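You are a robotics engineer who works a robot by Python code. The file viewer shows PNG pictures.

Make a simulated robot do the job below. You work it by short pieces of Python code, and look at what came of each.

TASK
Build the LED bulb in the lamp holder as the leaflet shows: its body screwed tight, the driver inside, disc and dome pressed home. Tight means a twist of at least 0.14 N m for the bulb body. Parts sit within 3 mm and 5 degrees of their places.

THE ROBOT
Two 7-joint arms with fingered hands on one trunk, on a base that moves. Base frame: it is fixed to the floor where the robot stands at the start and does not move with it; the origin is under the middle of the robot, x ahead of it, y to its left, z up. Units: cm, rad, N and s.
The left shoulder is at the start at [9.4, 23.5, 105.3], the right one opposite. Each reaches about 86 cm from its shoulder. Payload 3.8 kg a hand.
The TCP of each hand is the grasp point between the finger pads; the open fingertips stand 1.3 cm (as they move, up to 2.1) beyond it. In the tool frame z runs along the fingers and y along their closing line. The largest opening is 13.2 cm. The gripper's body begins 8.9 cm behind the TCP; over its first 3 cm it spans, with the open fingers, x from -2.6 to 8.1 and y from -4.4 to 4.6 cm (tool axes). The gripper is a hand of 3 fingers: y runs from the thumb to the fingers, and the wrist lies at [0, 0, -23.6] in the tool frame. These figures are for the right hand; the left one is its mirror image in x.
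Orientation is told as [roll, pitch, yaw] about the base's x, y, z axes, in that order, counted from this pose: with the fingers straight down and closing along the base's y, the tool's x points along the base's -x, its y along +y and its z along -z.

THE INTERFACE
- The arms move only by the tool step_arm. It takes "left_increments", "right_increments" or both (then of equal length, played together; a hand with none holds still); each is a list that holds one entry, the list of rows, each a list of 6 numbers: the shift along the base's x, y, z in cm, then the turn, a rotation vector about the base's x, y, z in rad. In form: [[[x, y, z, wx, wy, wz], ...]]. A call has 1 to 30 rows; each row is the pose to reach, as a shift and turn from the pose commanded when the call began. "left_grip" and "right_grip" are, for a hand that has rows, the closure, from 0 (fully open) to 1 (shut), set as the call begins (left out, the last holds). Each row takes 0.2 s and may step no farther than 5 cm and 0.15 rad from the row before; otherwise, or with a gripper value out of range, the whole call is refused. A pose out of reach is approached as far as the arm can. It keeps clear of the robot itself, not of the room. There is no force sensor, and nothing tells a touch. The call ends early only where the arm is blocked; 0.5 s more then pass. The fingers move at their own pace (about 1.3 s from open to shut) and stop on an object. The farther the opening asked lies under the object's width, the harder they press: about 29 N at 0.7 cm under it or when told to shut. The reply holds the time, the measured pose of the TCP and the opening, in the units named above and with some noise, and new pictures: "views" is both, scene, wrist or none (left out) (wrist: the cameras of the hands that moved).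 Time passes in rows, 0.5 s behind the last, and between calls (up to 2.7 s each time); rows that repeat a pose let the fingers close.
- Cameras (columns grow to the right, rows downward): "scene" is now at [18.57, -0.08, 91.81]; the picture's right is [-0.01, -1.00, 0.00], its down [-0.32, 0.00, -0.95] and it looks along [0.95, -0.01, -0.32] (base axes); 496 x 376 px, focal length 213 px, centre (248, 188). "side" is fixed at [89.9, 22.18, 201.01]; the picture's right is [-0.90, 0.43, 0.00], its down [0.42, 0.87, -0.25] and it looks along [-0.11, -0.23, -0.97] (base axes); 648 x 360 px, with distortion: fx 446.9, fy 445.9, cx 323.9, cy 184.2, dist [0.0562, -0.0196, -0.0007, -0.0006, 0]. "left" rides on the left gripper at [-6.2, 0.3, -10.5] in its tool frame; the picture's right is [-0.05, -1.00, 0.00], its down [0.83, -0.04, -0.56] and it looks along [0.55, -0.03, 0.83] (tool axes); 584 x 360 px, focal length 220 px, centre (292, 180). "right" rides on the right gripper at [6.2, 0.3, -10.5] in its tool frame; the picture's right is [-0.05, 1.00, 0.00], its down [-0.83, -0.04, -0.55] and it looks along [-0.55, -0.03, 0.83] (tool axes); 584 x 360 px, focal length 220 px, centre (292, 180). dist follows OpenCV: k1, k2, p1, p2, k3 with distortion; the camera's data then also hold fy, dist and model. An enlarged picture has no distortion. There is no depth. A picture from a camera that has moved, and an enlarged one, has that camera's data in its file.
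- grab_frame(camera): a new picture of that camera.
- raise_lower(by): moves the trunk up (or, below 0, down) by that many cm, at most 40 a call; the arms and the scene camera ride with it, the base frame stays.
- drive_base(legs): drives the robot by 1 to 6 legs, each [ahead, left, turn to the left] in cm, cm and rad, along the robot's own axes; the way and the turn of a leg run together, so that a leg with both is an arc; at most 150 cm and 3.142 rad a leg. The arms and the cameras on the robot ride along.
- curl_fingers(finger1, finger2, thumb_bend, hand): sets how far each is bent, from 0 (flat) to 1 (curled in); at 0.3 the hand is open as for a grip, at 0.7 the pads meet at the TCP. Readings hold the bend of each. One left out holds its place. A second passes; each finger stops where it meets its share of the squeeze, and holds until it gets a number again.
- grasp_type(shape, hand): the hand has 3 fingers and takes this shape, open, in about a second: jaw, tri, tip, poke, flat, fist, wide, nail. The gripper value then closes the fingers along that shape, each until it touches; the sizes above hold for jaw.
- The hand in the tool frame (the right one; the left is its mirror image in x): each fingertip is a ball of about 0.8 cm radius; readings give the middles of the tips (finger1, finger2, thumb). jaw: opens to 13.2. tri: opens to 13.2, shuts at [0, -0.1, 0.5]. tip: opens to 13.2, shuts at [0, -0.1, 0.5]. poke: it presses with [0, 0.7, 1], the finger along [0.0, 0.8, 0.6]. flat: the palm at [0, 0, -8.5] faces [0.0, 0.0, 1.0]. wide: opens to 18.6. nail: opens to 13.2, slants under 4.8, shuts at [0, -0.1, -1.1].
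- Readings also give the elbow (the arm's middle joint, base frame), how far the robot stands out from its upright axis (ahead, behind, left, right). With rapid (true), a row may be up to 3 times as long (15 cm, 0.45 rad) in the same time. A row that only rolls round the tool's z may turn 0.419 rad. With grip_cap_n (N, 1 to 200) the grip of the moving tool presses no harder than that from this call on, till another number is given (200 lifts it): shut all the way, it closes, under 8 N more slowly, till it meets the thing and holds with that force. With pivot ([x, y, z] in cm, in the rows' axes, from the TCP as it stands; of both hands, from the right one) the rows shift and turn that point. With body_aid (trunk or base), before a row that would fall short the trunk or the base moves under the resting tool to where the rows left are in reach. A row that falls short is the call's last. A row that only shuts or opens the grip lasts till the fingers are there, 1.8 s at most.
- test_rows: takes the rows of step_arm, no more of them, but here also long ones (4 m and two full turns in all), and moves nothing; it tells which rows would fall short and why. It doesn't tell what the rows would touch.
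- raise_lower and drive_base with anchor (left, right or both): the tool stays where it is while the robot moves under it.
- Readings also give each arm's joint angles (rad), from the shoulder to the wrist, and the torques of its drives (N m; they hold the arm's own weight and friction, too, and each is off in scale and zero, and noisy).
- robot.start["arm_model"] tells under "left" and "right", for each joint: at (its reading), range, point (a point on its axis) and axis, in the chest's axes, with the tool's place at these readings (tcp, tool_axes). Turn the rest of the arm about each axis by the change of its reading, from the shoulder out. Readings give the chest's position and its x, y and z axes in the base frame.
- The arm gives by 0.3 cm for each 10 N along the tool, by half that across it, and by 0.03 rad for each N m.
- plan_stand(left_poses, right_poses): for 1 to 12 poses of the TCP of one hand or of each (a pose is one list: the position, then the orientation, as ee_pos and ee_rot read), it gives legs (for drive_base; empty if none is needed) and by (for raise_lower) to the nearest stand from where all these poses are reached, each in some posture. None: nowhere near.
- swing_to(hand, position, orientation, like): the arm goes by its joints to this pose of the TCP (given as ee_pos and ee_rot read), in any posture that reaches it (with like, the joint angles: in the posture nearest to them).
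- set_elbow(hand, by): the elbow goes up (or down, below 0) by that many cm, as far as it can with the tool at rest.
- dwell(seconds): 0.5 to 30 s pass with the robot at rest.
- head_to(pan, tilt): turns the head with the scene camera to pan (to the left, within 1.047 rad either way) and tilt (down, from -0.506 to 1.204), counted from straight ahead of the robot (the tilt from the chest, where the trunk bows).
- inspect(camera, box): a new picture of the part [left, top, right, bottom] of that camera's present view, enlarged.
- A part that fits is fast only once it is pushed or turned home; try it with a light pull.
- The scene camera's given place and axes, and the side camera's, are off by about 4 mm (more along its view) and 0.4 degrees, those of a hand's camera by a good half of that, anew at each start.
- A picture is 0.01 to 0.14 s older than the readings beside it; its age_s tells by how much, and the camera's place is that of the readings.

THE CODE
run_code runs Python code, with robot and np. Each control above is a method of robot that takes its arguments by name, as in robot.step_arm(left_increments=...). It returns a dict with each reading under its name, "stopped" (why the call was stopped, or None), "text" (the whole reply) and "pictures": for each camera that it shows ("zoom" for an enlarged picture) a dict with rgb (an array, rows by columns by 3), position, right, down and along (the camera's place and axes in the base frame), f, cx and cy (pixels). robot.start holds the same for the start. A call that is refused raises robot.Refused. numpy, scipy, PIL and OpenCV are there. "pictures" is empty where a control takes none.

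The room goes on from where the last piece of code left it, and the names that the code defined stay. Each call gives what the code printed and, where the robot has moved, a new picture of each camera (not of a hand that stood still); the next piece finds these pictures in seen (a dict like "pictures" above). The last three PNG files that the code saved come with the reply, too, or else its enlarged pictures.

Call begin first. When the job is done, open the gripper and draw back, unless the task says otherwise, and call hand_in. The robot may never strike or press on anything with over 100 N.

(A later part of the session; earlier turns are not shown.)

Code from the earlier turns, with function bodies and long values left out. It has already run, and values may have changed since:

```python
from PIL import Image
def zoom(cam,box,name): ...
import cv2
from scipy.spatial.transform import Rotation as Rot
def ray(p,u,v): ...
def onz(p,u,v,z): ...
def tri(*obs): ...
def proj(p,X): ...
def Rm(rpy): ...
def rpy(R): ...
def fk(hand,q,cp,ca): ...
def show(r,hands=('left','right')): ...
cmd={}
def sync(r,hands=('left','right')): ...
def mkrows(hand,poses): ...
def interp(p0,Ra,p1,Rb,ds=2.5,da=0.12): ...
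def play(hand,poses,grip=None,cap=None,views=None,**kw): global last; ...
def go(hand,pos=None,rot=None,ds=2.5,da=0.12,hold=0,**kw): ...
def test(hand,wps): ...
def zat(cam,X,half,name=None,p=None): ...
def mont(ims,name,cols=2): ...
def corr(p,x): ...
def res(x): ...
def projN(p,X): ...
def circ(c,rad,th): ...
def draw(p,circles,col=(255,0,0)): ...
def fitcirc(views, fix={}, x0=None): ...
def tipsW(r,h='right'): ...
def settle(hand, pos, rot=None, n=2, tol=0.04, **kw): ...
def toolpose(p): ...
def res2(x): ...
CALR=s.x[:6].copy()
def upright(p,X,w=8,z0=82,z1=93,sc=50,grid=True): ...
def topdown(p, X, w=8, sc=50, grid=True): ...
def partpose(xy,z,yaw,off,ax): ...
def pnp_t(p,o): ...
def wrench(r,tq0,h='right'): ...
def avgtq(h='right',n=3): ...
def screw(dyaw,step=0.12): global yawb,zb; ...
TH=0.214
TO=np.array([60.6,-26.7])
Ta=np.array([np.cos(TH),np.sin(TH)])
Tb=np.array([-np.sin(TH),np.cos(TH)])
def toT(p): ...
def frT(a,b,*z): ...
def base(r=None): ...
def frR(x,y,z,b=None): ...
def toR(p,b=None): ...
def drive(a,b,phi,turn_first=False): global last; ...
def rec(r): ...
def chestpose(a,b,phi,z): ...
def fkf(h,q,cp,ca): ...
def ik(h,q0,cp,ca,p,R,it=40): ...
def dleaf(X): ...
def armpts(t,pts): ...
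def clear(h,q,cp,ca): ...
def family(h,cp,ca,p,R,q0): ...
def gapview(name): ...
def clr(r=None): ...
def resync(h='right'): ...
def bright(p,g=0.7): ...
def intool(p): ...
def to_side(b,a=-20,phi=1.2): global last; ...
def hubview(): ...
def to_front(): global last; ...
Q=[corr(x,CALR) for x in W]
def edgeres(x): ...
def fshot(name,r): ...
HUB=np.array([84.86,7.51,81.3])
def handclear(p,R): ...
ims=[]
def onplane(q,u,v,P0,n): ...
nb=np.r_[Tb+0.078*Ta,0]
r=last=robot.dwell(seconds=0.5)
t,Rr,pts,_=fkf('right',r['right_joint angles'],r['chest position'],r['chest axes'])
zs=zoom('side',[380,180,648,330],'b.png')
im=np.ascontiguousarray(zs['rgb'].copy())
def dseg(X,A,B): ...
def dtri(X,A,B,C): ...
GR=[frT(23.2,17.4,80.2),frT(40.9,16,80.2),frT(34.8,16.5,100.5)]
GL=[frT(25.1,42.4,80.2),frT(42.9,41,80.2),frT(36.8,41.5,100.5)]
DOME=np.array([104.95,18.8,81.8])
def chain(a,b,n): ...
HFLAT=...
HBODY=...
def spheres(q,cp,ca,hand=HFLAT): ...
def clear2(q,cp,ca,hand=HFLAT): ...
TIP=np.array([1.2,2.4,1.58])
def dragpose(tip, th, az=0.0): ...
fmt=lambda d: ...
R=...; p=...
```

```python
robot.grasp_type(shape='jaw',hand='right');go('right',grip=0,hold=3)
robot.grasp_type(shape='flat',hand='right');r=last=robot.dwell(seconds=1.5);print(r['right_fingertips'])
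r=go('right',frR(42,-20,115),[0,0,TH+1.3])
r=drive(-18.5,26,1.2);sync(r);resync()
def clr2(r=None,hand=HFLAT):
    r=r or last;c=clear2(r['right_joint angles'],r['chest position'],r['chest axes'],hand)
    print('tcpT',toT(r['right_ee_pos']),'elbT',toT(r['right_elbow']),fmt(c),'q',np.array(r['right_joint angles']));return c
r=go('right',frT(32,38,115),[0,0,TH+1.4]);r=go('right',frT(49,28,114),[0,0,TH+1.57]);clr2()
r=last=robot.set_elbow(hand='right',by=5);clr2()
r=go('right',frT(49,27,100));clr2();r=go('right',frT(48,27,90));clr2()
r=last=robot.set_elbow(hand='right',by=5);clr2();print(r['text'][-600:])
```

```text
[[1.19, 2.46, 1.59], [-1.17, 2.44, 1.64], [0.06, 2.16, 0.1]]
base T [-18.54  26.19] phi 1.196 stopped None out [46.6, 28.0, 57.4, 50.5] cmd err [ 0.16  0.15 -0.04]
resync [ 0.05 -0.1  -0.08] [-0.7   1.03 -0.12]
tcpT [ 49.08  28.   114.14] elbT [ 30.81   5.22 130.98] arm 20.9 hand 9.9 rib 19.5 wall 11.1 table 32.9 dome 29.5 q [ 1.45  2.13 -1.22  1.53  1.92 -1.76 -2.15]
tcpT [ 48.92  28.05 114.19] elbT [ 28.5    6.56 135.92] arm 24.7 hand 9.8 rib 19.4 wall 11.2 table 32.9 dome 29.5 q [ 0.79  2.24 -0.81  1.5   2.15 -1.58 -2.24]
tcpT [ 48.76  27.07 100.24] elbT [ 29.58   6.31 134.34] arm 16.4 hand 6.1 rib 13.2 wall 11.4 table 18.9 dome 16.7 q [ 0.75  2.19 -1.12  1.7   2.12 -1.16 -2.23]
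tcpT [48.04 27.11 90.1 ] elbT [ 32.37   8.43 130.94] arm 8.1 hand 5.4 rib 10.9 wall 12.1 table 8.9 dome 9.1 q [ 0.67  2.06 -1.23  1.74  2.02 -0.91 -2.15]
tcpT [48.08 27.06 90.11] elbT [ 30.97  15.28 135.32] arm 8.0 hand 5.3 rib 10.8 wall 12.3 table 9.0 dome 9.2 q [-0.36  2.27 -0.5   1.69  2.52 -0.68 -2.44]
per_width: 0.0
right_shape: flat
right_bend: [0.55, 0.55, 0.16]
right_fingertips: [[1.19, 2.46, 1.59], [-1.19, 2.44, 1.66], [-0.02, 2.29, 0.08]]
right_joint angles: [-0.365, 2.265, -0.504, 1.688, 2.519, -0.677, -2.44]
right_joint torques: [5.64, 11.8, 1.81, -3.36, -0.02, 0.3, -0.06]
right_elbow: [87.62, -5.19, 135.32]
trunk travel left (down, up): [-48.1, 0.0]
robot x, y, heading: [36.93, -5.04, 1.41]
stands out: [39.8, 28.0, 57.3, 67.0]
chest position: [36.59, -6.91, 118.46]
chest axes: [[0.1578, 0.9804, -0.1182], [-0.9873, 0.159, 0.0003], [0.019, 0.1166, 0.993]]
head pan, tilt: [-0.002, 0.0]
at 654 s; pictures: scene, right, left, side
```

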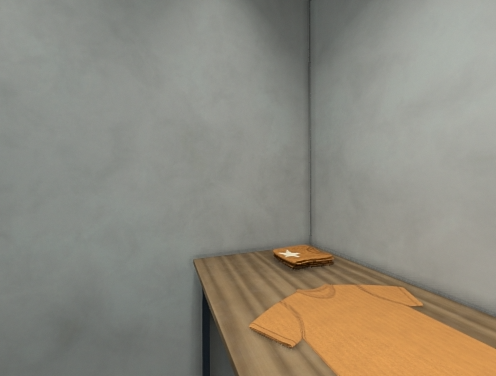

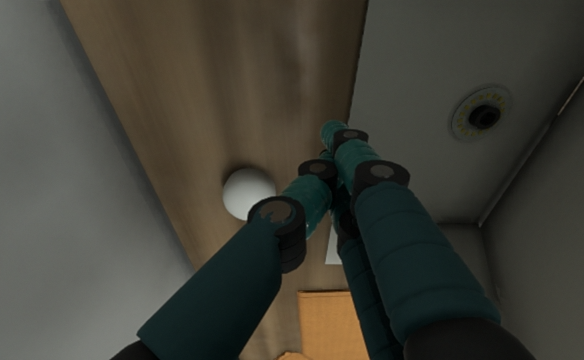

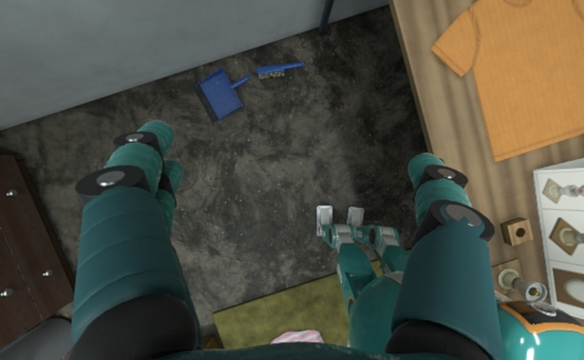

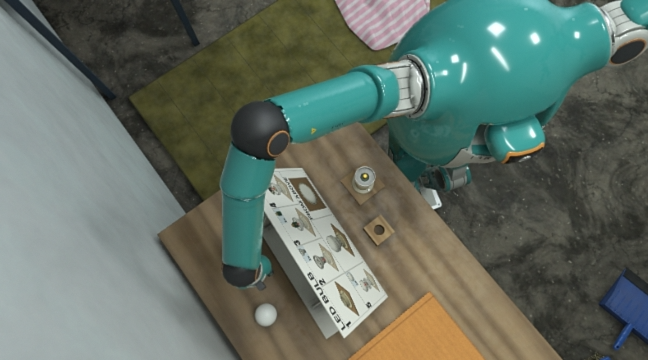

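```python
def safestep(p,R,minc=1.5,hand=HFLAT,**kw):
    r=last;q,ok=ik('right',r['right_joint angles'],r['chest position'],r['chest axes'],p,R)
    c=clear2(q,r['chest position'],r['chest axes'],hand)
    if not ok or min(c['arm'],c['hand'],c['rib'],c['wall'],c['dome'])<minc:
        print('NOT taken',ok,fmt(c),q);return None
    r=go('right',p,R,ds=0.8,da=0.04,**kw);c=clr2(r,hand)
    return r if min(c['arm'],c['hand'],c['rib'])>=minc else None
path=[((44,27,87),0.12),((41,28,85.5),0.3),((38.5,28.2,84.6),0.44),((36,28.2,84.2),0.58),((34,28.2,84),0.68),((32.5,28.2,84),0.75),((31.1,28.2,83.8),0.8)]
for tp_,th in path:
    r=safestep(*dragpose(frT(*tp_),th))
    if r is None:break
r=go('right',hold=2)
g1=zat('right',HUB+[0,0,1],60);Image.fromarray(bright(g1,0.55)).resize((1168,720),Image.LANCZOS).save('a.png')
```

```text
tcpT [46.66 28.24 88.19] elbT [ 32.95  13.38 131.88] arm 8.2 hand 6.1 rib 11.0 wall 11.7 table 7.5 dome 8.6 q [-0.51  2.12 -0.25  1.59  2.42 -0.85 -2.39]
tcpT [43.81 29.46 86.19] elbT [ 34.19  15.12 129.16] arm 7.5 hand 6.6 rib 9.4 wall 10.6 table 5.8 dome 8.3 q [-1.01  2.11  0.23  1.46  2.57 -0.98 -2.5 ]
NOT taken False arm 7.5 hand 6.2 rib 7.4 wall 9.8 table 6.2 dome 8.2 [-1.13  2.23  0.24  1.38  2.84 -1.04 -2.7 ]
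at 657 s; pictures: scene, right, side, a.png
```

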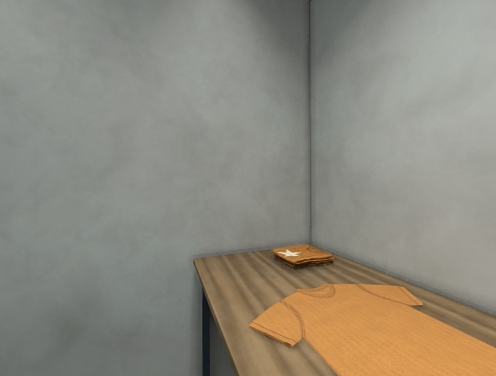

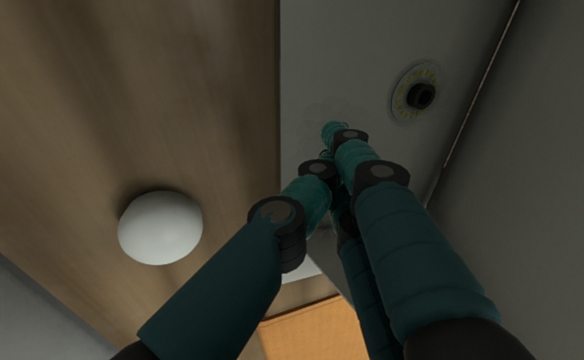

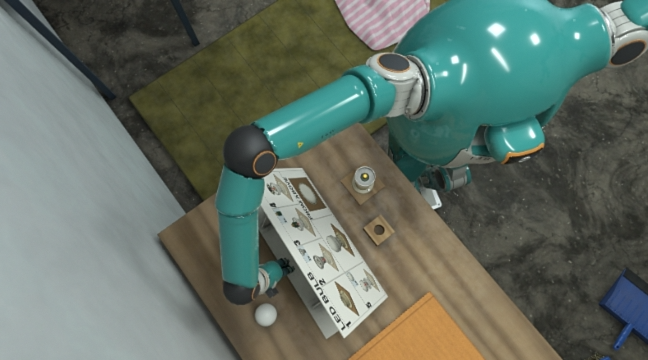

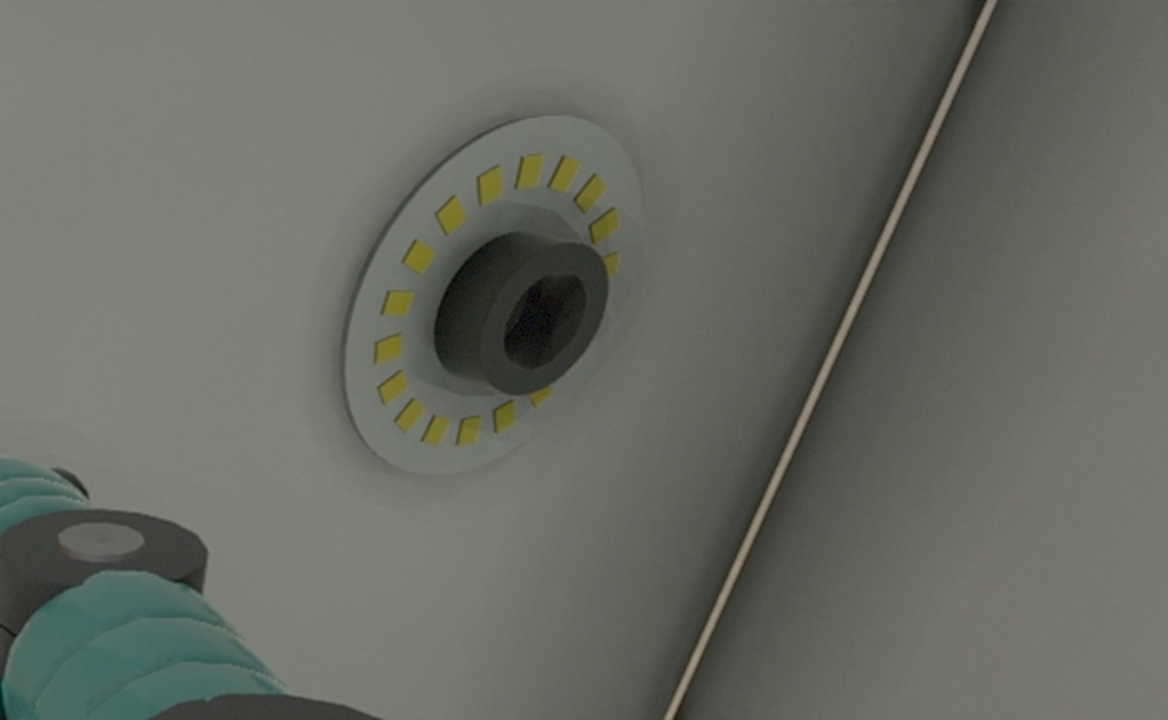

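```python
r=last;cp,ca=r['chest position'],r['chest axes']
for nm,(p,R) in dict(now=cmd['right'],mid=dragpose(frT(36,28.2,84.2),0.58),end=dragpose(HUB+[0,0,0.55],0.8),end2=dragpose(HUB+[0,0,0.55],0.8,-0.12)).items():
    fam=family('right',cp,ca,p,R,[0.9,1.9,-1.6,1.4,2.4,-1.1,-2.4]);fam.sort(key=lambda q:q[0]);print(nm)
    for q in fam[::2]:
        c=clear2(q,cp,ca)
        if c['arm']>0.5: print('  ',q,'elb',toT(fkf('right',q,cp,ca)[2][3]),'arm %.1f rib %.1f'%(c['arm'],c['rib']))
```

```text
now
   [-0.25  1.64 -0.03  1.51  1.95 -1.35 -2.17] elb [ 34.48   6.56 119.72] arm 6.1 rib 9.6
   [-0.23  1.5   0.11  1.51  1.79 -1.49 -2.12] elb [ 34.01   5.41 115.85] arm 3.8 rib 9.6
   [-0.21  1.43  0.18  1.51  1.72 -1.57 -2.11] elb [ 33.67   5.13 113.76] arm 2.1 rib 9.4
   [-0.12  1.79 -0.33  1.52  2.14 -1.2  -2.25] elb [ 34.72   8.66 123.58] arm 7.1 rib 9.6
   [ 0.15  1.85 -0.67  1.54  2.21 -1.14 -2.29] elb [ 34.76   9.77 125.06] arm 7.3 rib 9.6
   [ 0.34  1.86 -0.89  1.55  2.23 -1.12 -2.3 ] elb [ 34.78  10.18 125.56] arm 7.4 rib 9.6
   [ 0.55  1.87 -1.11  1.55  2.24 -1.11 -2.31] elb [ 34.8   10.48 125.91] arm 7.4 rib 9.6
   [ 0.75  1.88 -1.33  1.56  2.25 -1.1  -2.32] elb [ 34.8   10.73 126.2 ] arm 7.4 rib 9.6
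   [ 0.96  1.88 -1.54  1.56  2.25 -1.09 -2.33] elb [ 34.81  10.96 126.44] arm 7.4 rib 9.6
   [ 1.17  1.88 -1.76  1.56  2.25 -1.08 -2.34] elb [ 34.81  11.19 126.68] arm 7.5 rib 9.6
   [ 1.37  1.87 -1.98  1.56  2.25 -1.07 -2.35] elb [ 34.81  11.46 126.93] arm 7.5 rib 9.6
   [ 1.58  1.87 -2.2   1.55  2.26 -1.06 -2.36] elb [ 34.8   11.77 127.22] arm 7.5 rib 9.6
   [ 1.78  1.85 -2.42  1.54  2.28 -1.05 -2.37] elb [ 34.79  12.2  127.61] arm 7.5 rib 9.6
mid
   [ 0.05  1.62 -0.45  1.41  2.21 -1.42 -2.3 ] elb [ 35.31   8.89 118.15] arm 4.5 rib 7.7
   [ 0.19  1.68 -0.68  1.42  2.3  -1.36 -2.35] elb [ 35.57   9.99 119.91] arm 5.1 rib 7.7
   [ 0.36  1.72 -0.91  1.43  2.36 -1.31 -2.39] elb [ 35.73  10.93 121.13] arm 5.5 rib 7.7
   [ 0.54  1.75 -1.13  1.44  2.41 -1.28 -2.43] elb [ 35.83  11.73 122.04] arm 5.7 rib 7.7
   [ 0.72  1.76 -1.36  1.44  2.45 -1.26 -2.45] elb [ 35.9   12.45 122.78] arm 5.9 rib 7.7
   [ 0.91  1.76 -1.59  1.44  2.48 -1.24 -2.48] elb [ 35.95  13.16 123.43] arm 6.0 rib 7.7
   [ 1.1   1.76 -1.82  1.44  2.52 -1.22 -2.51] elb [ 35.98  13.9  124.06] arm 6.2 rib 7.7
   [ 1.29  1.74 -2.04  1.43  2.56 -1.19 -2.55] elb [ 36.    14.74 124.7 ] arm 6.3 rib 7.7
   [ 1.47  1.72 -2.27  1.43  2.62 -1.17 -2.59] elb [ 36.01  15.78 125.4 ] arm 6.3 rib 7.7
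   [ 1.63  1.68 -2.5   1.42  2.7  -1.14 -2.65] elb [ 35.98  17.15 126.19] arm 6.4 rib 7.7
end
   [ 0.15  1.51 -0.61  1.35  2.3  -1.49 -2.35] elb [ 35.37   9.87 114.25] arm 0.6 rib 5.3
   [ 0.28  1.57 -0.84  1.36  2.4  -1.43 -2.41] elb [ 35.85  11.12 116.03] arm 1.8 rib 5.3
   [ 0.44  1.6  -1.07  1.37  2.48 -1.38 -2.47] elb [ 36.17  12.32 117.4 ] arm 2.6 rib 5.3
   [ 0.6   1.63 -1.3   1.37  2.55 -1.35 -2.52] elb [ 36.4   13.47 118.5 ] arm 3.0 rib 5.3
   [ 0.77  1.63 -1.53  1.37  2.62 -1.32 -2.56] elb [ 36.56  14.61 119.44] arm 3.3 rib 5.3
   [ 0.94  1.63 -1.76  1.37  2.68 -1.29 -2.61] elb [ 36.67  15.82 120.28] arm 3.4 rib 5.3
   [ 1.11  1.61 -1.99  1.37  2.76 -1.27 -2.67] elb [ 36.74  17.15 121.08] arm 3.6 rib 5.3
end2
   [ 0.09  1.56 -0.64  1.38  2.42 -1.39 -2.35] elb [ 35.26   8.98 115.78] arm 1.5 rib 3.9
   [ 0.23  1.61 -0.87  1.39  2.51 -1.34 -2.41] elb [ 35.69  10.26 117.31] arm 2.4 rib 3.9
   [ 0.39  1.65 -1.1   1.39  2.59 -1.31 -2.46] elb [ 35.99  11.43 118.47] arm 2.9 rib 3.9
   [ 0.56  1.66 -1.33  1.4   2.65 -1.28 -2.51] elb [ 36.21  12.53 119.4 ] arm 3.2 rib 3.9
   [ 0.74  1.67 -1.56  1.4   2.71 -1.26 -2.55] elb [ 36.37  13.61 120.19] arm 3.4 rib 3.9
   [ 0.92  1.67 -1.78  1.4   2.77 -1.24 -2.6 ] elb [ 36.5   14.73 120.91] arm 3.6 rib 3.9
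at 657 s; pictures: none, as the robot has not moved
```

```python
r=go('right',*dragpose(frT(44,27,87),0.12),ds=0.8,da=0.04);clr2()
r=go('right',frT(48,27,90),[0,0,TH+1.57],ds=0.8,da=0.04);clr2()
r=last=robot.set_elbow(hand='right',by=131-r['right_elbow'][2]);clr2()
if r['right_joint angles'][0]>0.3:
    for tp_,th in path:
        r=safestep(*dragpose(frT(*tp_),th))
        if r is None:break
r=go('right',hold=2)
g1=zat('right',HUB+[0,0,1],60);Image.fromarray(bright(g1,0.55)).resize((1168,720),Image.LANCZOS).save('a.png')
```

```text
tcpT [46.69 28.15 88.34] elbT [ 33.95   6.46 124.82] arm 7.7 hand 6.0 rib 10.9 wall 11.8 table 7.3 dome 8.4 q [-0.69  1.78  0.3   1.58  1.95 -1.15 -2.14]
tcpT [48.08 27.09 90.06] elbT [ 32.54   3.13 123.44] arm 7.7 hand 5.4 rib 10.8 wall 12.3 table 8.7 dome 9.0 q [-0.8   1.65  0.56  1.67  1.71 -1.23 -2.04]
tcpT [48.14 26.99 89.91] elbT [ 32.8    4.83 126.46] arm 7.9 hand 5.4 rib 10.7 wall 12.3 table 8.8 dome 9.1 q [-1.16  1.76  0.78  1.65  1.83 -1.1  -2.07]
at 662 s; pictures: scene, right, side, a.png
```

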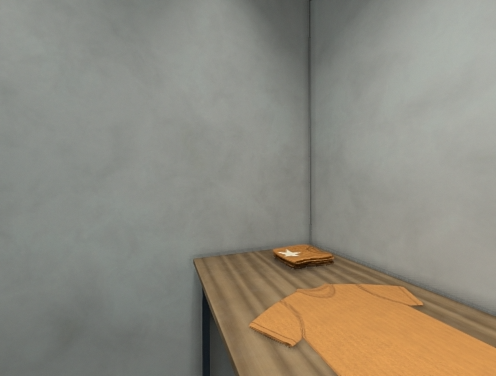

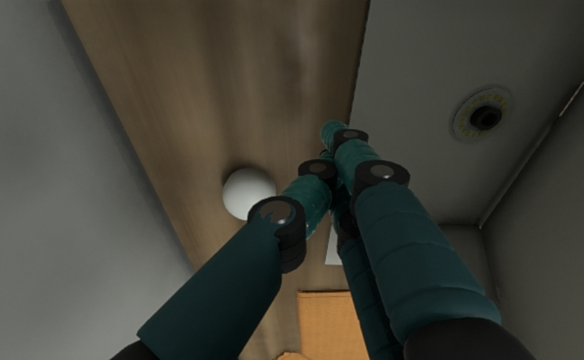

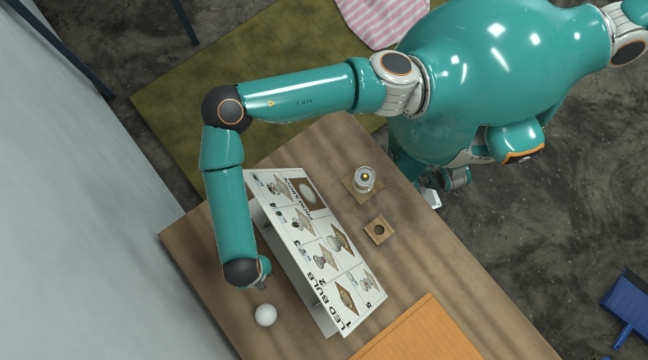

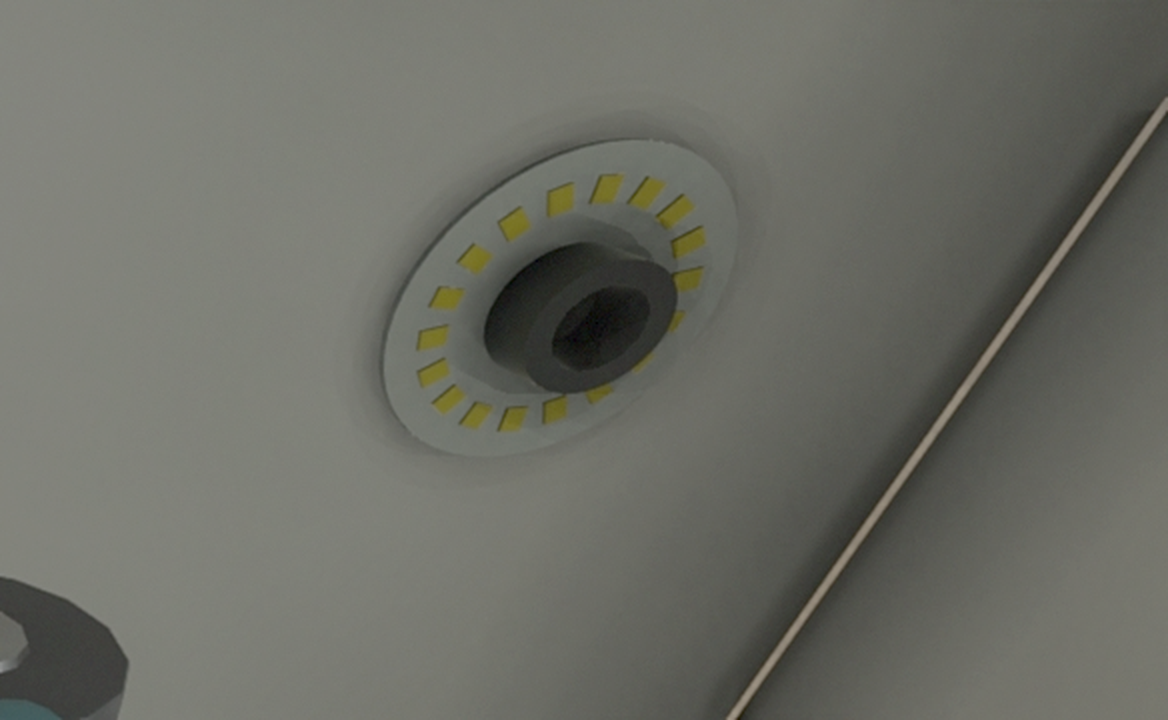

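```python
r=last=robot.set_elbow(hand='right',by=-4.5);clr2()
for tp_,th in path[:2]:
    r=safestep(*dragpose(frT(*tp_),th),minc=3)
    if r is None:break
r=last
for k in range(4):
    if r['right_joint angles'][0]>0.6: break
    r=last=robot.set_elbow(hand='right',by=2.0 if r['right_elbow'][2]<123 else 0.8);clr2()
```

```text
tcpT [47.94 26.94 89.98] elbT [ 32.65   3.05 122.47] arm 7.8 hand 5.4 rib 10.9 wall 12.2 table 8.8 dome 9.1 q [-0.75  1.63  0.54  1.67  1.69 -1.26 -2.04]
tcpT [46.64 28.22 88.22] elbT [ 33.85   5.4  123.62] arm 7.6 hand 6.0 rib 10.9 wall 11.7 table 7.4 dome 8.6 q [-0.61  1.73  0.28  1.59  1.89 -1.21 -2.12]
tcpT [43.8  29.31 86.36] elbT [ 34.39   6.73 120.79] arm 6.4 hand 6.5 rib 9.4 wall 10.6 table 5.9 dome 8.4 q [-0.23  1.68 -0.09  1.51  2.   -1.31 -2.18]
tcpT [43.83 29.27 86.35] elbT [ 34.71   8.06 122.7 ] arm 7.0 hand 6.7 rib 9.5 wall 10.4 table 5.9 dome 8.3 q [-0.16  1.75 -0.24  1.52  2.08 -1.24 -2.21]
tcpT [43.79 29.31 86.4 ] elbT [ 34.84   9.24 124.41] arm 7.3 hand 6.6 rib 9.5 wall 10.5 table 6.0 dome 8.4 q [-0.08  1.83 -0.39  1.53  2.18 -1.17 -2.26]
tcpT [43.83 29.35 86.4 ] elbT [ 34.42   9.77 125.1 ] arm 7.3 hand 6.6 rib 9.5 wall 10.5 table 5.9 dome 8.4 q [ 0.03  1.85 -0.53  1.54  2.2  -1.15 -2.28]
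tcpT [43.84 29.28 86.4 ] elbT [ 34.74   9.57 124.97] arm 7.4 hand 6.6 rib 9.6 wall 10.5 table 6.0 dome 8.5 q [ 0.12  1.86 -0.64  1.54  2.21 -1.14 -2.28]
at 670 s; pictures: scene, right, side
```

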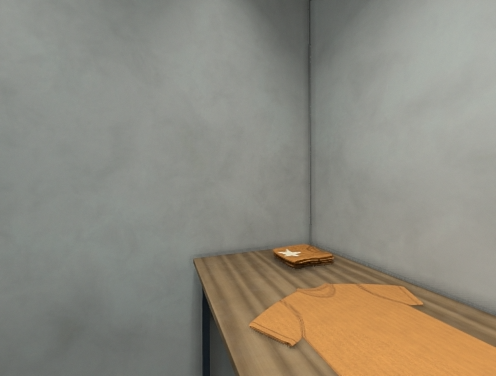

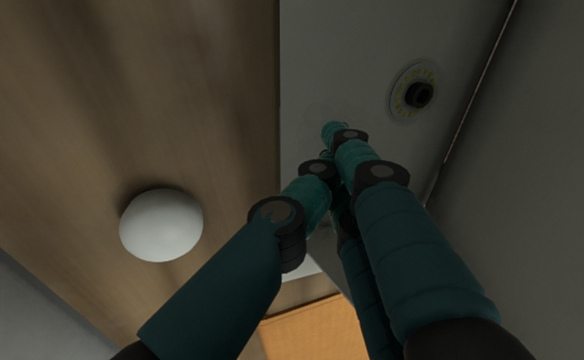

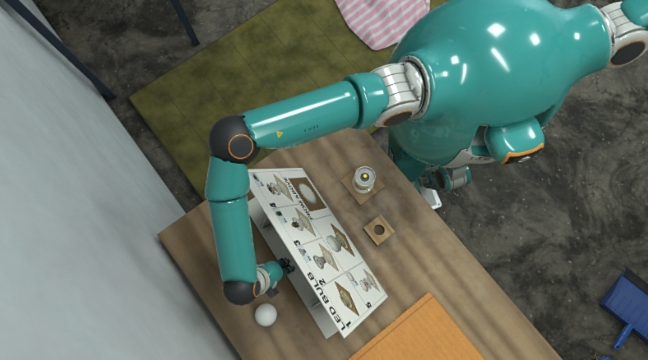

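```python
def elbowup(target=0.8,n=3):
    global last
    for k in range(n):
        if last['right_joint angles'][0]>target or last['right_joint angles'][4]>2.72: break
        last=robot.set_elbow(hand='right',by=1.5)
for tp_,th in path[2:]:
    r=safestep(*dragpose(frT(*tp_),th),minc=2.2)
    if r is None:break
    elbowup()
r=go('right',hold=2);clr2()
g1=zat('right',HUB+[0,0,1],60);Image.fromarray(bright(g1,0.55)).resize((1168,720),Image.LANCZOS).save('a.png')
```

```text
tcpT [41.38 29.37 85.04] elbT [ 35.43   9.57 122.34] arm 6.3 hand 6.8 rib 9.0 wall 9.8 table 5.0 dome 8.1 q [ 0.15  1.75 -0.63  1.48  2.24 -1.26 -2.31]
tcpT [39.   29.49 84.33] elbT [ 35.93  13.54 124.19] arm 6.3 hand 6.7 rib 7.9 wall 9.3 table 4.6 dome 7.7 q [ 1.08  1.76 -1.78  1.45  2.51 -1.22 -2.51]
tcpT [36.91 29.43 83.85] elbT [ 36.24  14.35 122.97] arm 5.5 hand 5.6 rib 7.0 wall 9.5 table 4.1 dome 7.4 q [ 1.04  1.72 -1.78  1.42  2.59 -1.26 -2.55]
tcpT [35.4  29.54 83.54] elbT [ 36.27  15.05 122.12] arm 4.9 hand 4.5 rib 6.4 wall 9.7 table 4.0 dome 7.6 q [ 1.02  1.7  -1.78  1.41  2.64 -1.3  -2.57]
tcpT [34.08 29.5  83.21] elbT [ 36.56  15.03 121.63] arm 4.3 hand 3.5 rib 5.7 wall 10.2 table 3.6 dome 7.7 q [ 0.99  1.68 -1.78  1.41  2.68 -1.31 -2.59]
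tcpT [34.1  29.52 83.22] elbT [ 36.56  15.03 121.63] arm 4.3 hand 3.5 rib 5.6 wall 10.2 table 3.6 dome 7.8 q [ 0.99  1.68 -1.78  1.41  2.68 -1.31 -2.59]
at 680 s; pictures: scene, right, side, a.png
```

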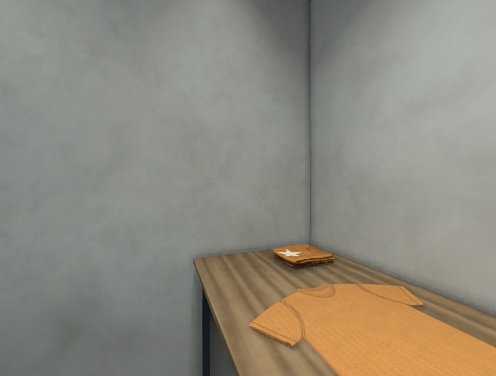

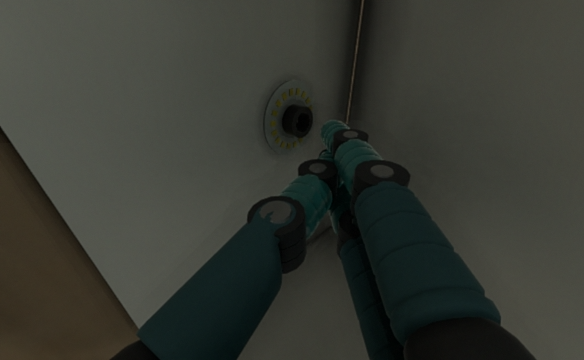

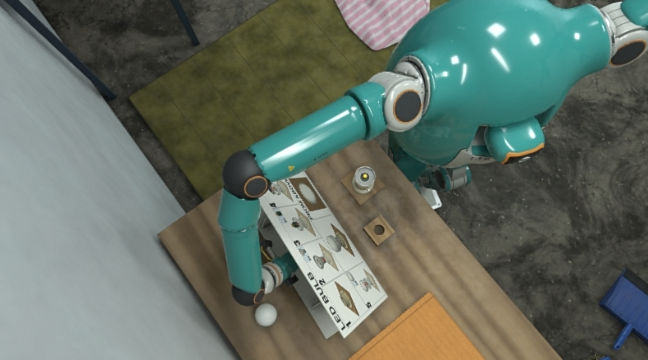

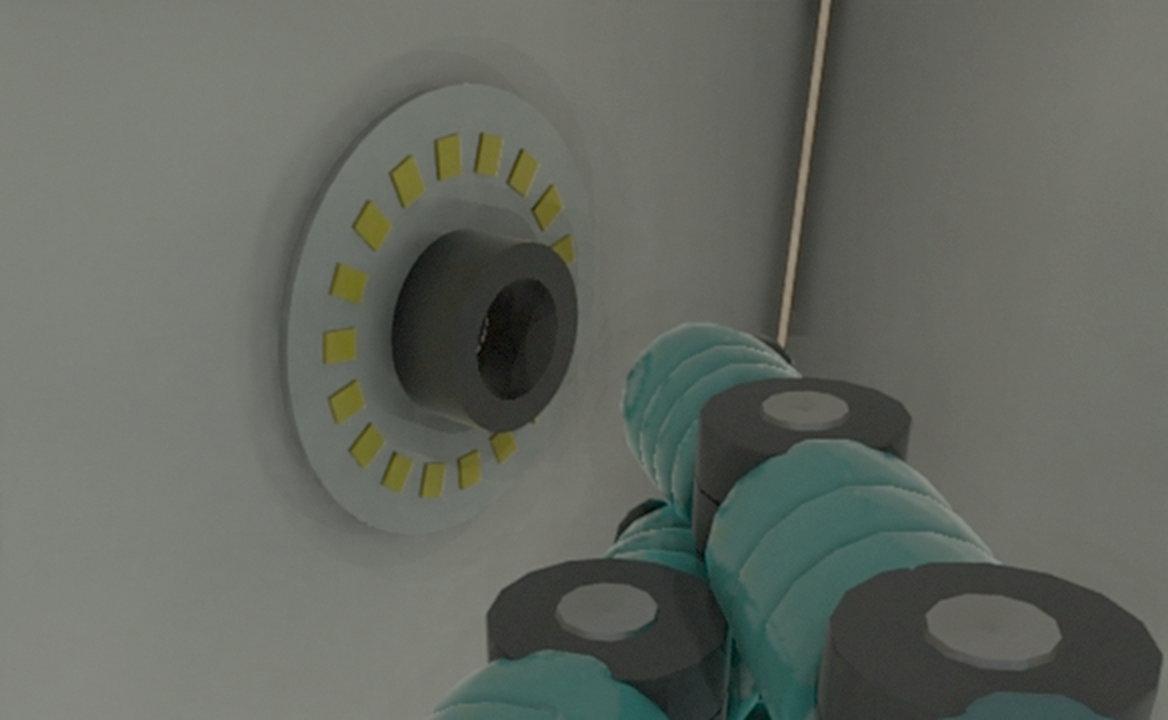

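```python
q=corr(g1,CALR)
cpl,e=fitcirc([(q,np.array([(289,335),(468,83),(412,534),(330,182),(340,478),(560,135)])/2)],fix={3:2.42},x0=[84.8,7.5,80.3,2.42]);print('plate',cpl,e)
ch,e=fitcirc([(q,np.array([(578,315),(540,243),(500,432),(462,365),(555,396)])/2)],fix={3:1.0},x0=[84.8,7.5,81.3,1]);print('hub',ch,e)
print('hub at plate+0.9',onz(q,517/2,338/2,cpl[2]+0.9))
tp,tR=toolpose(g1);tip=tp+tR@np.array([1.19,2.45,1.6]);print('tip',tip,proj(q,tip)*2,'cmd tip',cmd['right'][0]+cmd['right'][1]@TIP)
o,d=ray(q,704/2,405/2);tipv=o+d*np.linalg.norm(tip-o);print('tip seen',tipv)
```

```text
plate [84.65  7.6  80.31  2.42] 0.065
hub [84.33  7.71 81.    1.  ] 0.032
hub at plate+0.9 [84.67  7.63 81.21]
tip [85.02  7.64 83.88] [704.14 398.99] cmd tip [85.    7.46 83.8 ]
tip seen [85.03  7.69 83.89]
at 680 s; pictures: none, as the robot has not moved
```

```python
TP=cmd['right'][0]+cmd['right'][1]@TIP+np.array([-0.36,-0.05,-1.65])
r=safestep(*dragpose(TP,0.8),minc=2.2,hold=2)
g2=zat('right',HUB+[0,0,0.5],50);Image.fromarray(bright(g2,0.55)).resize((1168,720),Image.LANCZOS).save('a.png')
q=corr(g2,CALR);tp,tR=toolpose(g2);tip=tp+tR@np.array([1.19,2.45,1.6]);print('tip',tip,proj(q,tip)*2)
tq0=avgtq()['right_joint torques']
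```

```text
tcpT [33.65 29.51 81.64] elbT [ 36.96  15.33 120.75] arm 3.6 hand 4.0 rib 5.4 wall 10.6 table 1.9 dome 7.0 q [ 0.96  1.64 -1.77  1.4   2.68 -1.28 -2.61]
tip [84.69  7.58 82.26] [649.24 363.64]
at 683 s; pictures: scene, right, side, a.png
```

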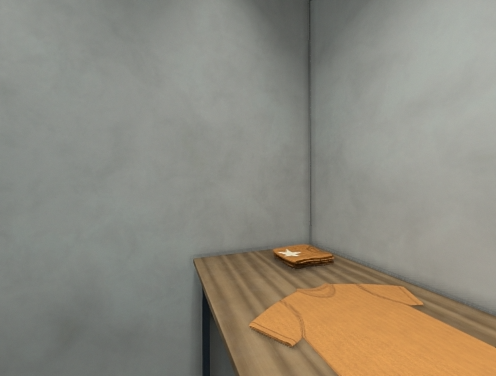

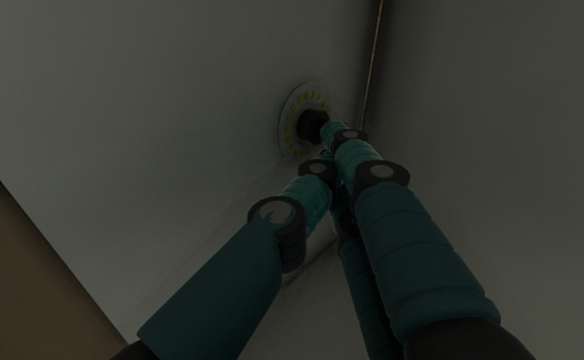

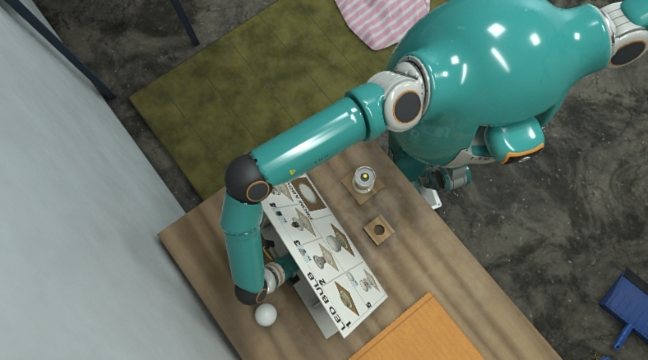

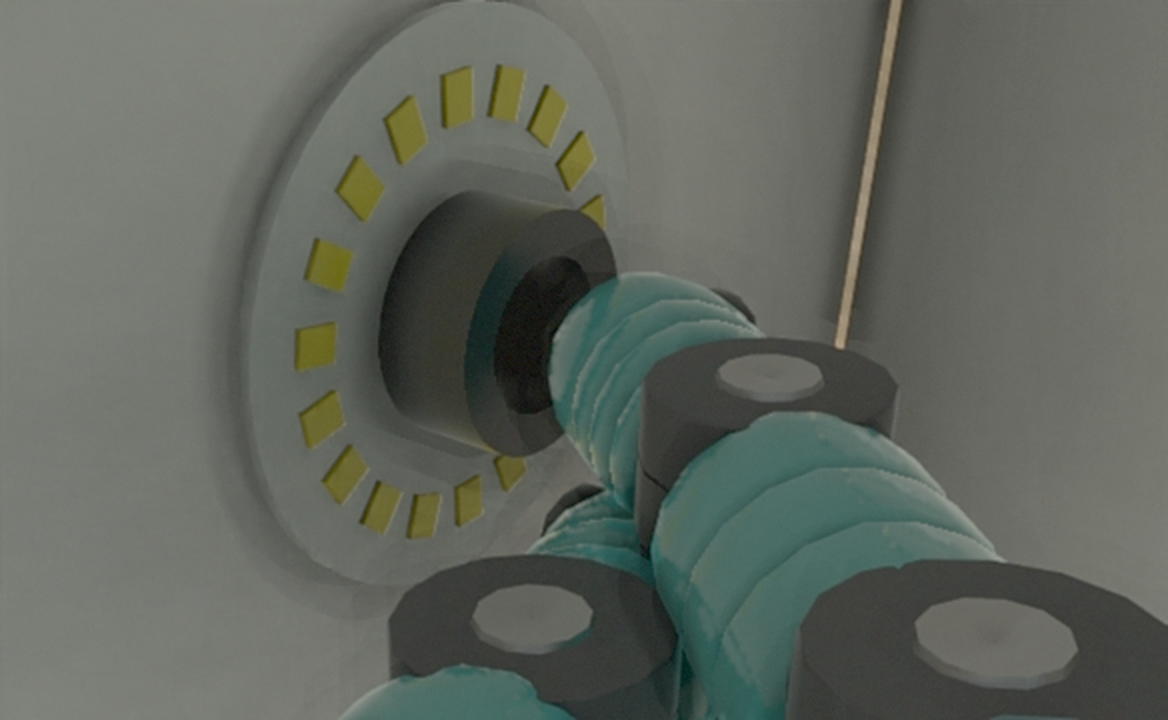

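```python
print('hub',onz(q,544/2,335/2,81.22))
for dz in [0.3,0.15,0.12,0.1,0.1,0.1]:
    TP=TP+[0,0,-dz];r=go('right',*dragpose(TP,0.8),hold=1);r=avgtq(n=3);F=wrench(r,tq0);print(TP,F,r['right_fingertips'][0])
    if F[2]>1.6:break
def tipview():
    return robot.inspect(camera='right',box=[255,70,417,170])['pictures']['zoom']
a1=tipview()
TP=TP+np.r_[2*Ta,0];r=go('right',*dragpose(TP,0.74),ds=0.3,da=0.02,hold=1);clr2();r=avgtq(n=2);print(wrench(r,tq0))
a2=tipview();mont([bright(a1,0.55),bright(a2,0.55)],'a.png')
```

```text
hub [84.69  7.58 81.22]
[84.64  7.41 81.85] [ 0.23 -0.12  0.87] [1.19, 2.46, 1.59]
[84.64  7.41 81.7 ] [-0.2   0.36 -0.03] [1.19, 2.46, 1.59]
[84.64  7.41 81.58] [0.18 0.1  2.71] [1.19, 2.46, 1.59]
tcpT [35.57 29.45 81.21] elbT [ 36.53  15.83 120.65] arm 4.2 hand 5.9 rib 6.0 wall 9.5 table 1.5 dome 6.0 q [ 0.96  1.64 -1.76  1.35  2.66 -1.28 -2.61]
[-0.5  -0.18  1.21]
at 692 s; pictures: scene, right, side, a.png
```

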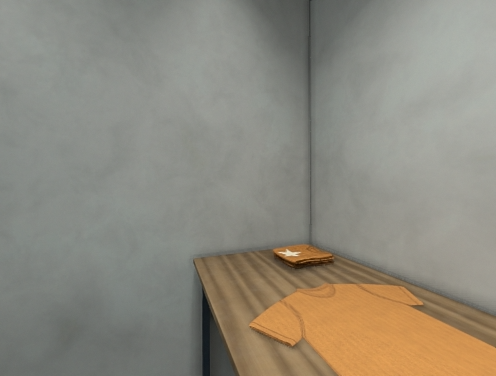

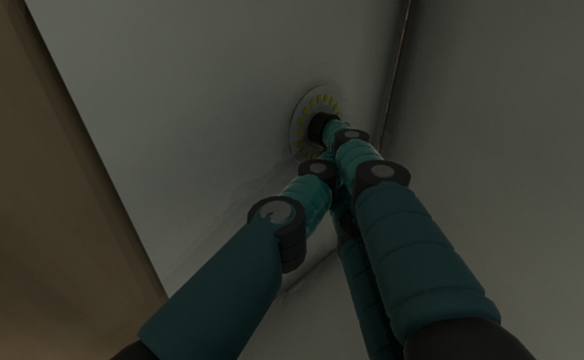

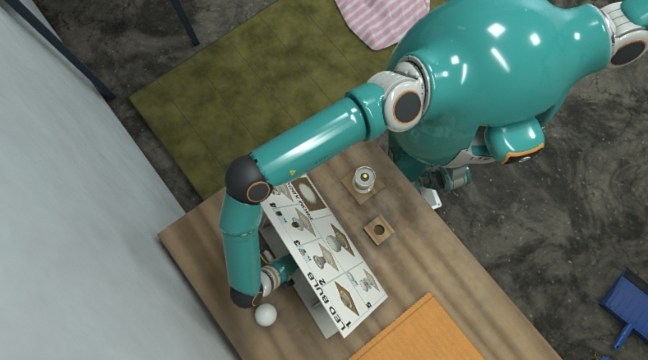

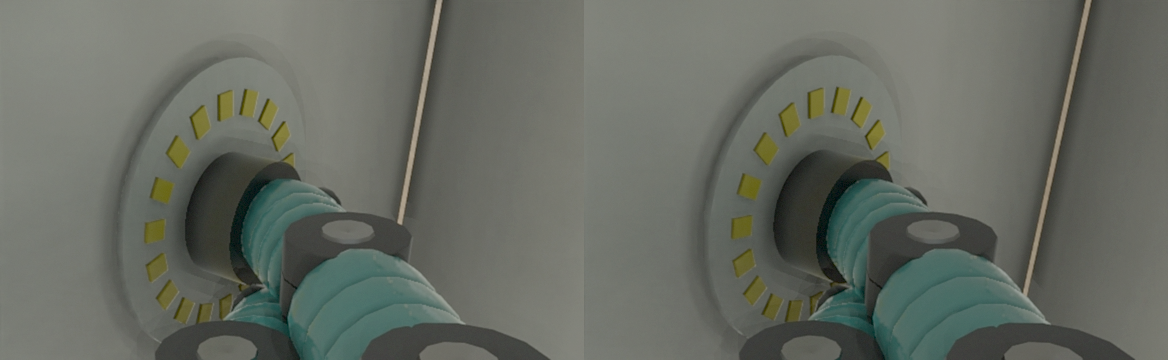

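```python
ims=[]
def dragto(a,b,z,th):
    global TP
    TP=frT(a,b,z);p,R=dragpose(TP,th)
    r=last;q,ok=ik('right',r['right_joint angles'],r['chest position'],r['chest axes'],p,R);c=clear2(q,r['chest position'],r['chest axes'])
    assert min(c['arm'],c['hand'],c['rib'],c['wall'],c['dome'])>1.5,(ok,c)
    r=go('right',p,R,ds=0.3,da=0.02,hold=1);clr2();ims.append(bright(tipview(),0.55));return r
print(toT(TP))
for a,b,th in [(35,27.8,0.66),(37.5,27.2,0.56),(40,26.6,0.47)]:
    r=dragto(a,b,81.56,th)
mont(ims,'a.png')
```

```text
[32.74 28.23 81.58]
tcpT [37.79 29.19 81.4 ] elbT [ 36.31  14.99 121.15] arm 5.0 hand 7.7 rib 6.8 wall 8.7 table 1.8 dome 5.6 q [ 0.97  1.67 -1.75  1.34  2.6  -1.25 -2.59]
tcpT [40.44 28.53 81.68] elbT [ 36.14  14.54 121.93] arm 5.9 hand 9.2 rib 7.7 wall 8.2 table 1.9 dome 5.7 q [ 0.97  1.71 -1.74  1.35  2.54 -1.2  -2.58]
tcpT [42.85 27.9  82.13] elbT [ 35.96  13.99 122.86] arm 6.8 hand 10.3 rib 9.0 wall 7.4 table 2.1 dome 6.0 q [ 0.98  1.73 -1.72  1.34  2.48 -1.17 -2.56]
at 698 s; pictures: scene, right, side, a.png
```

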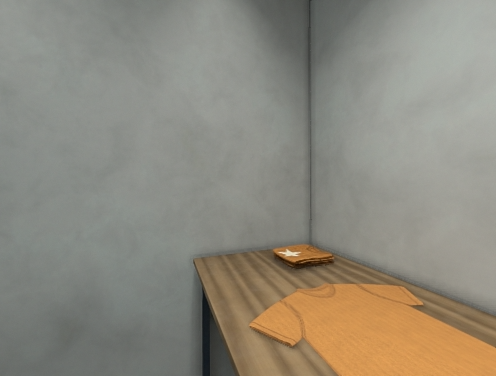

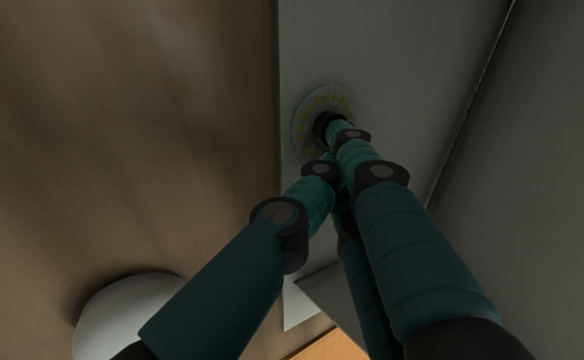

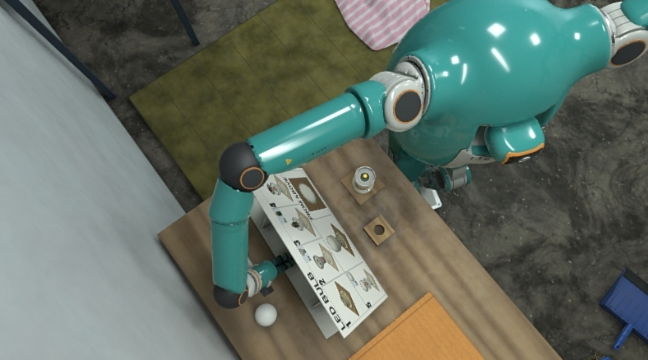

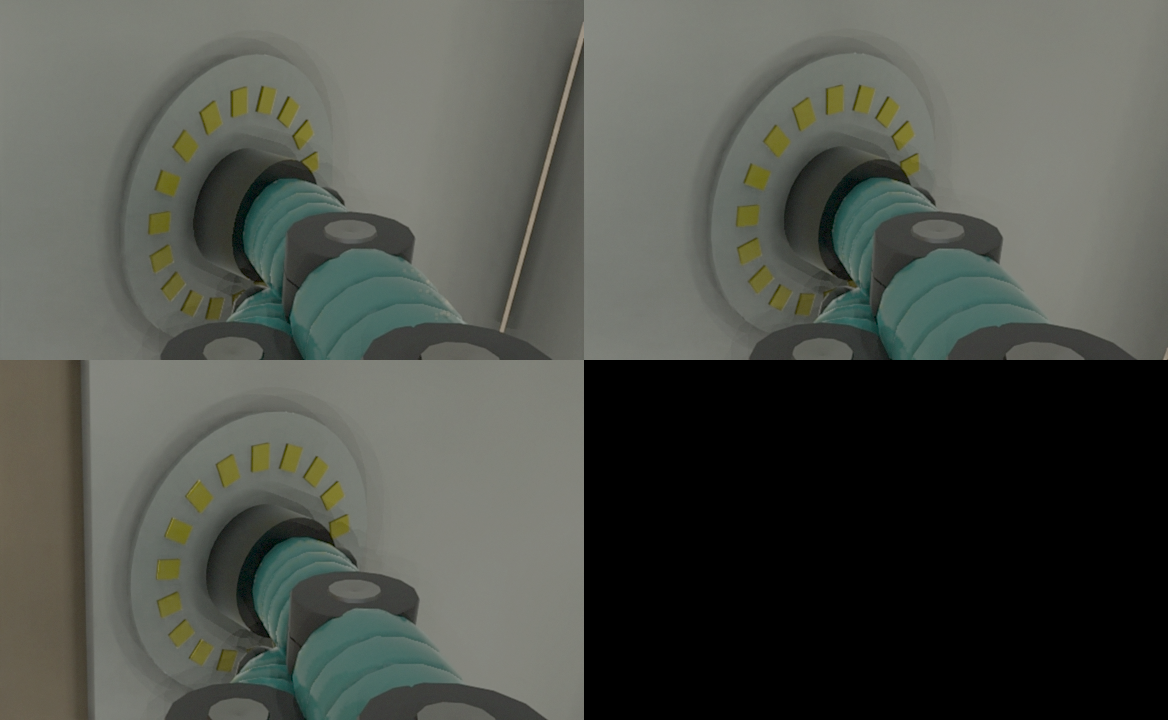

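```python
ims=[]
for a,b,z,th in [(42.8,25.9,81.53,0.42),(44.5,25.4,81.42,0.38),(46.3,24.8,81.34,0.35),(49,23.8,81.32,0.3)]:
    r=dragto(a,b,z,th)
mont(ims,'a.png')
```

```text
tcpT [45.7  27.19 82.15] elbT [ 36.31  14.2  122.87] arm 7.7 hand 12.0 rib 9.3 wall 5.7 table 2.1 dome 5.8 q [ 0.96  1.72 -1.71  1.26  2.47 -1.18 -2.6 ]
tcpT [47.22 26.6  82.24] elbT [ 36.15  14.09 122.4 ] arm 8.1 hand 12.9 rib 9.4 wall 5.0 table 2.0 dome 5.8 q [ 0.95  1.72 -1.7   1.22  2.46 -1.17 -2.62]
tcpT [49.05 26.06 82.21] elbT [ 36.44  14.28 122.1 ] arm 8.5 hand 14.1 rib 9.7 wall 3.9 table 1.9 dome 5.7 q [ 0.94  1.7  -1.7   1.16  2.46 -1.18 -2.65]
tcpT [51.79 25.06 82.32] elbT [ 36.38  14.3  121.69] arm 8.8 hand 15.8 rib 10.7 wall 2.3 table 2.0 dome 5.5 q [ 0.92  1.69 -1.68  1.07  2.46 -1.18 -2.69]
at 707 s; pictures: scene, right, side, a.png
```

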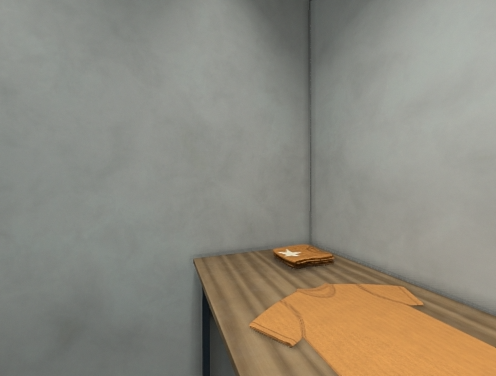

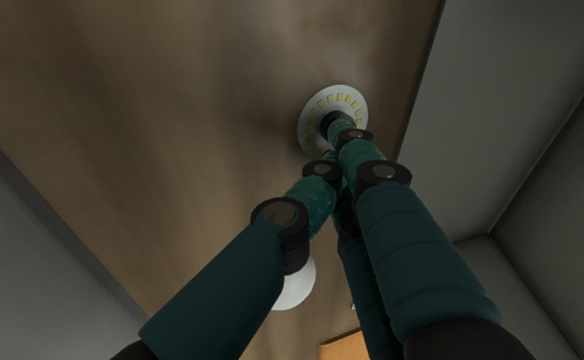

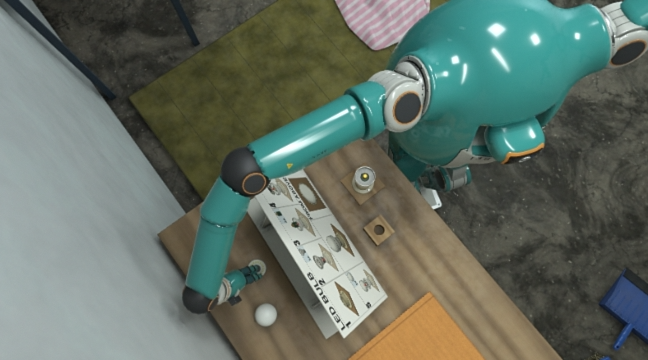

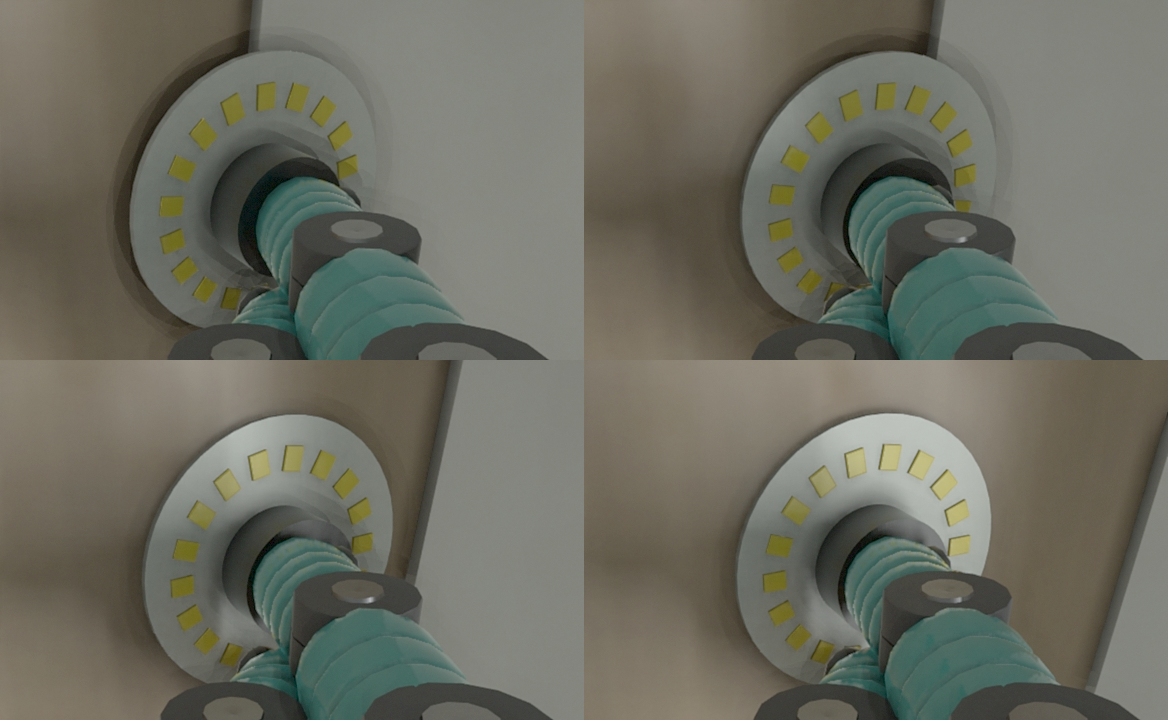

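```python
TP=TP+[0,0,2];r=go('right',*dragpose(TP,0.3),ds=0.5)
r=go('right',frT(49.5,23.8,88),[0,0,TH+1.57],ds=1,da=0.05);clr2()
r=last=robot.grasp_type(shape='nail',hand='right');r=go('right',grip=0.55,hold=6);print(r['right_gripper_width'],r['right_fingertips'])
r=go('right',frT(49,23.8,83.5),ds=1,hold=3);clr2(hand=[])
KX=frT(48.9,23.8)
k1=zat('right',np.r_[KX,80.1],85);Image.fromarray(bright(k1,0.8)).resize((1168,720),Image.LANCZOS).save('a.png')
q,ok=ik('right',r['right_joint angles'],r['chest position'],r['chest axes'],frT(49,23.8,79.9),cmd['right'][1]);print(ok,q,fmt(clear2(q,r['chest position'],r['chest axes'],[])))
```

```text
tcpT [49.52 23.94 88.07] elbT [ 32.56   7.57 129.51] arm 8.2 hand 7.2 rib 9.2 wall 10.8 table 6.9 dome 9.2 q [ 0.97  2.05 -1.61  1.68  2.02 -0.88 -2.26]
5.9 [[1.24, 3.74, -0.3], [-1.18, 3.71, -0.35], [-0.03, -3.89, -0.37]]
tcpT [48.98 23.94 83.45] elbT [ 33.73   8.63 127.98] arm 5.7 hand 6.6 rib 9.4 wall 11.4 table 10.8 dome 10.7 q [ 0.92  1.97 -1.66  1.66  2.02 -0.75 -2.25]
True [ 0.88  1.89 -1.7   1.61  2.02 -0.67 -2.25] arm 4.5 hand 7.0 rib 8.4 wall 11.3 table 7.3 dome 8.4
at 715 s; pictures: scene, right, side, a.png
```

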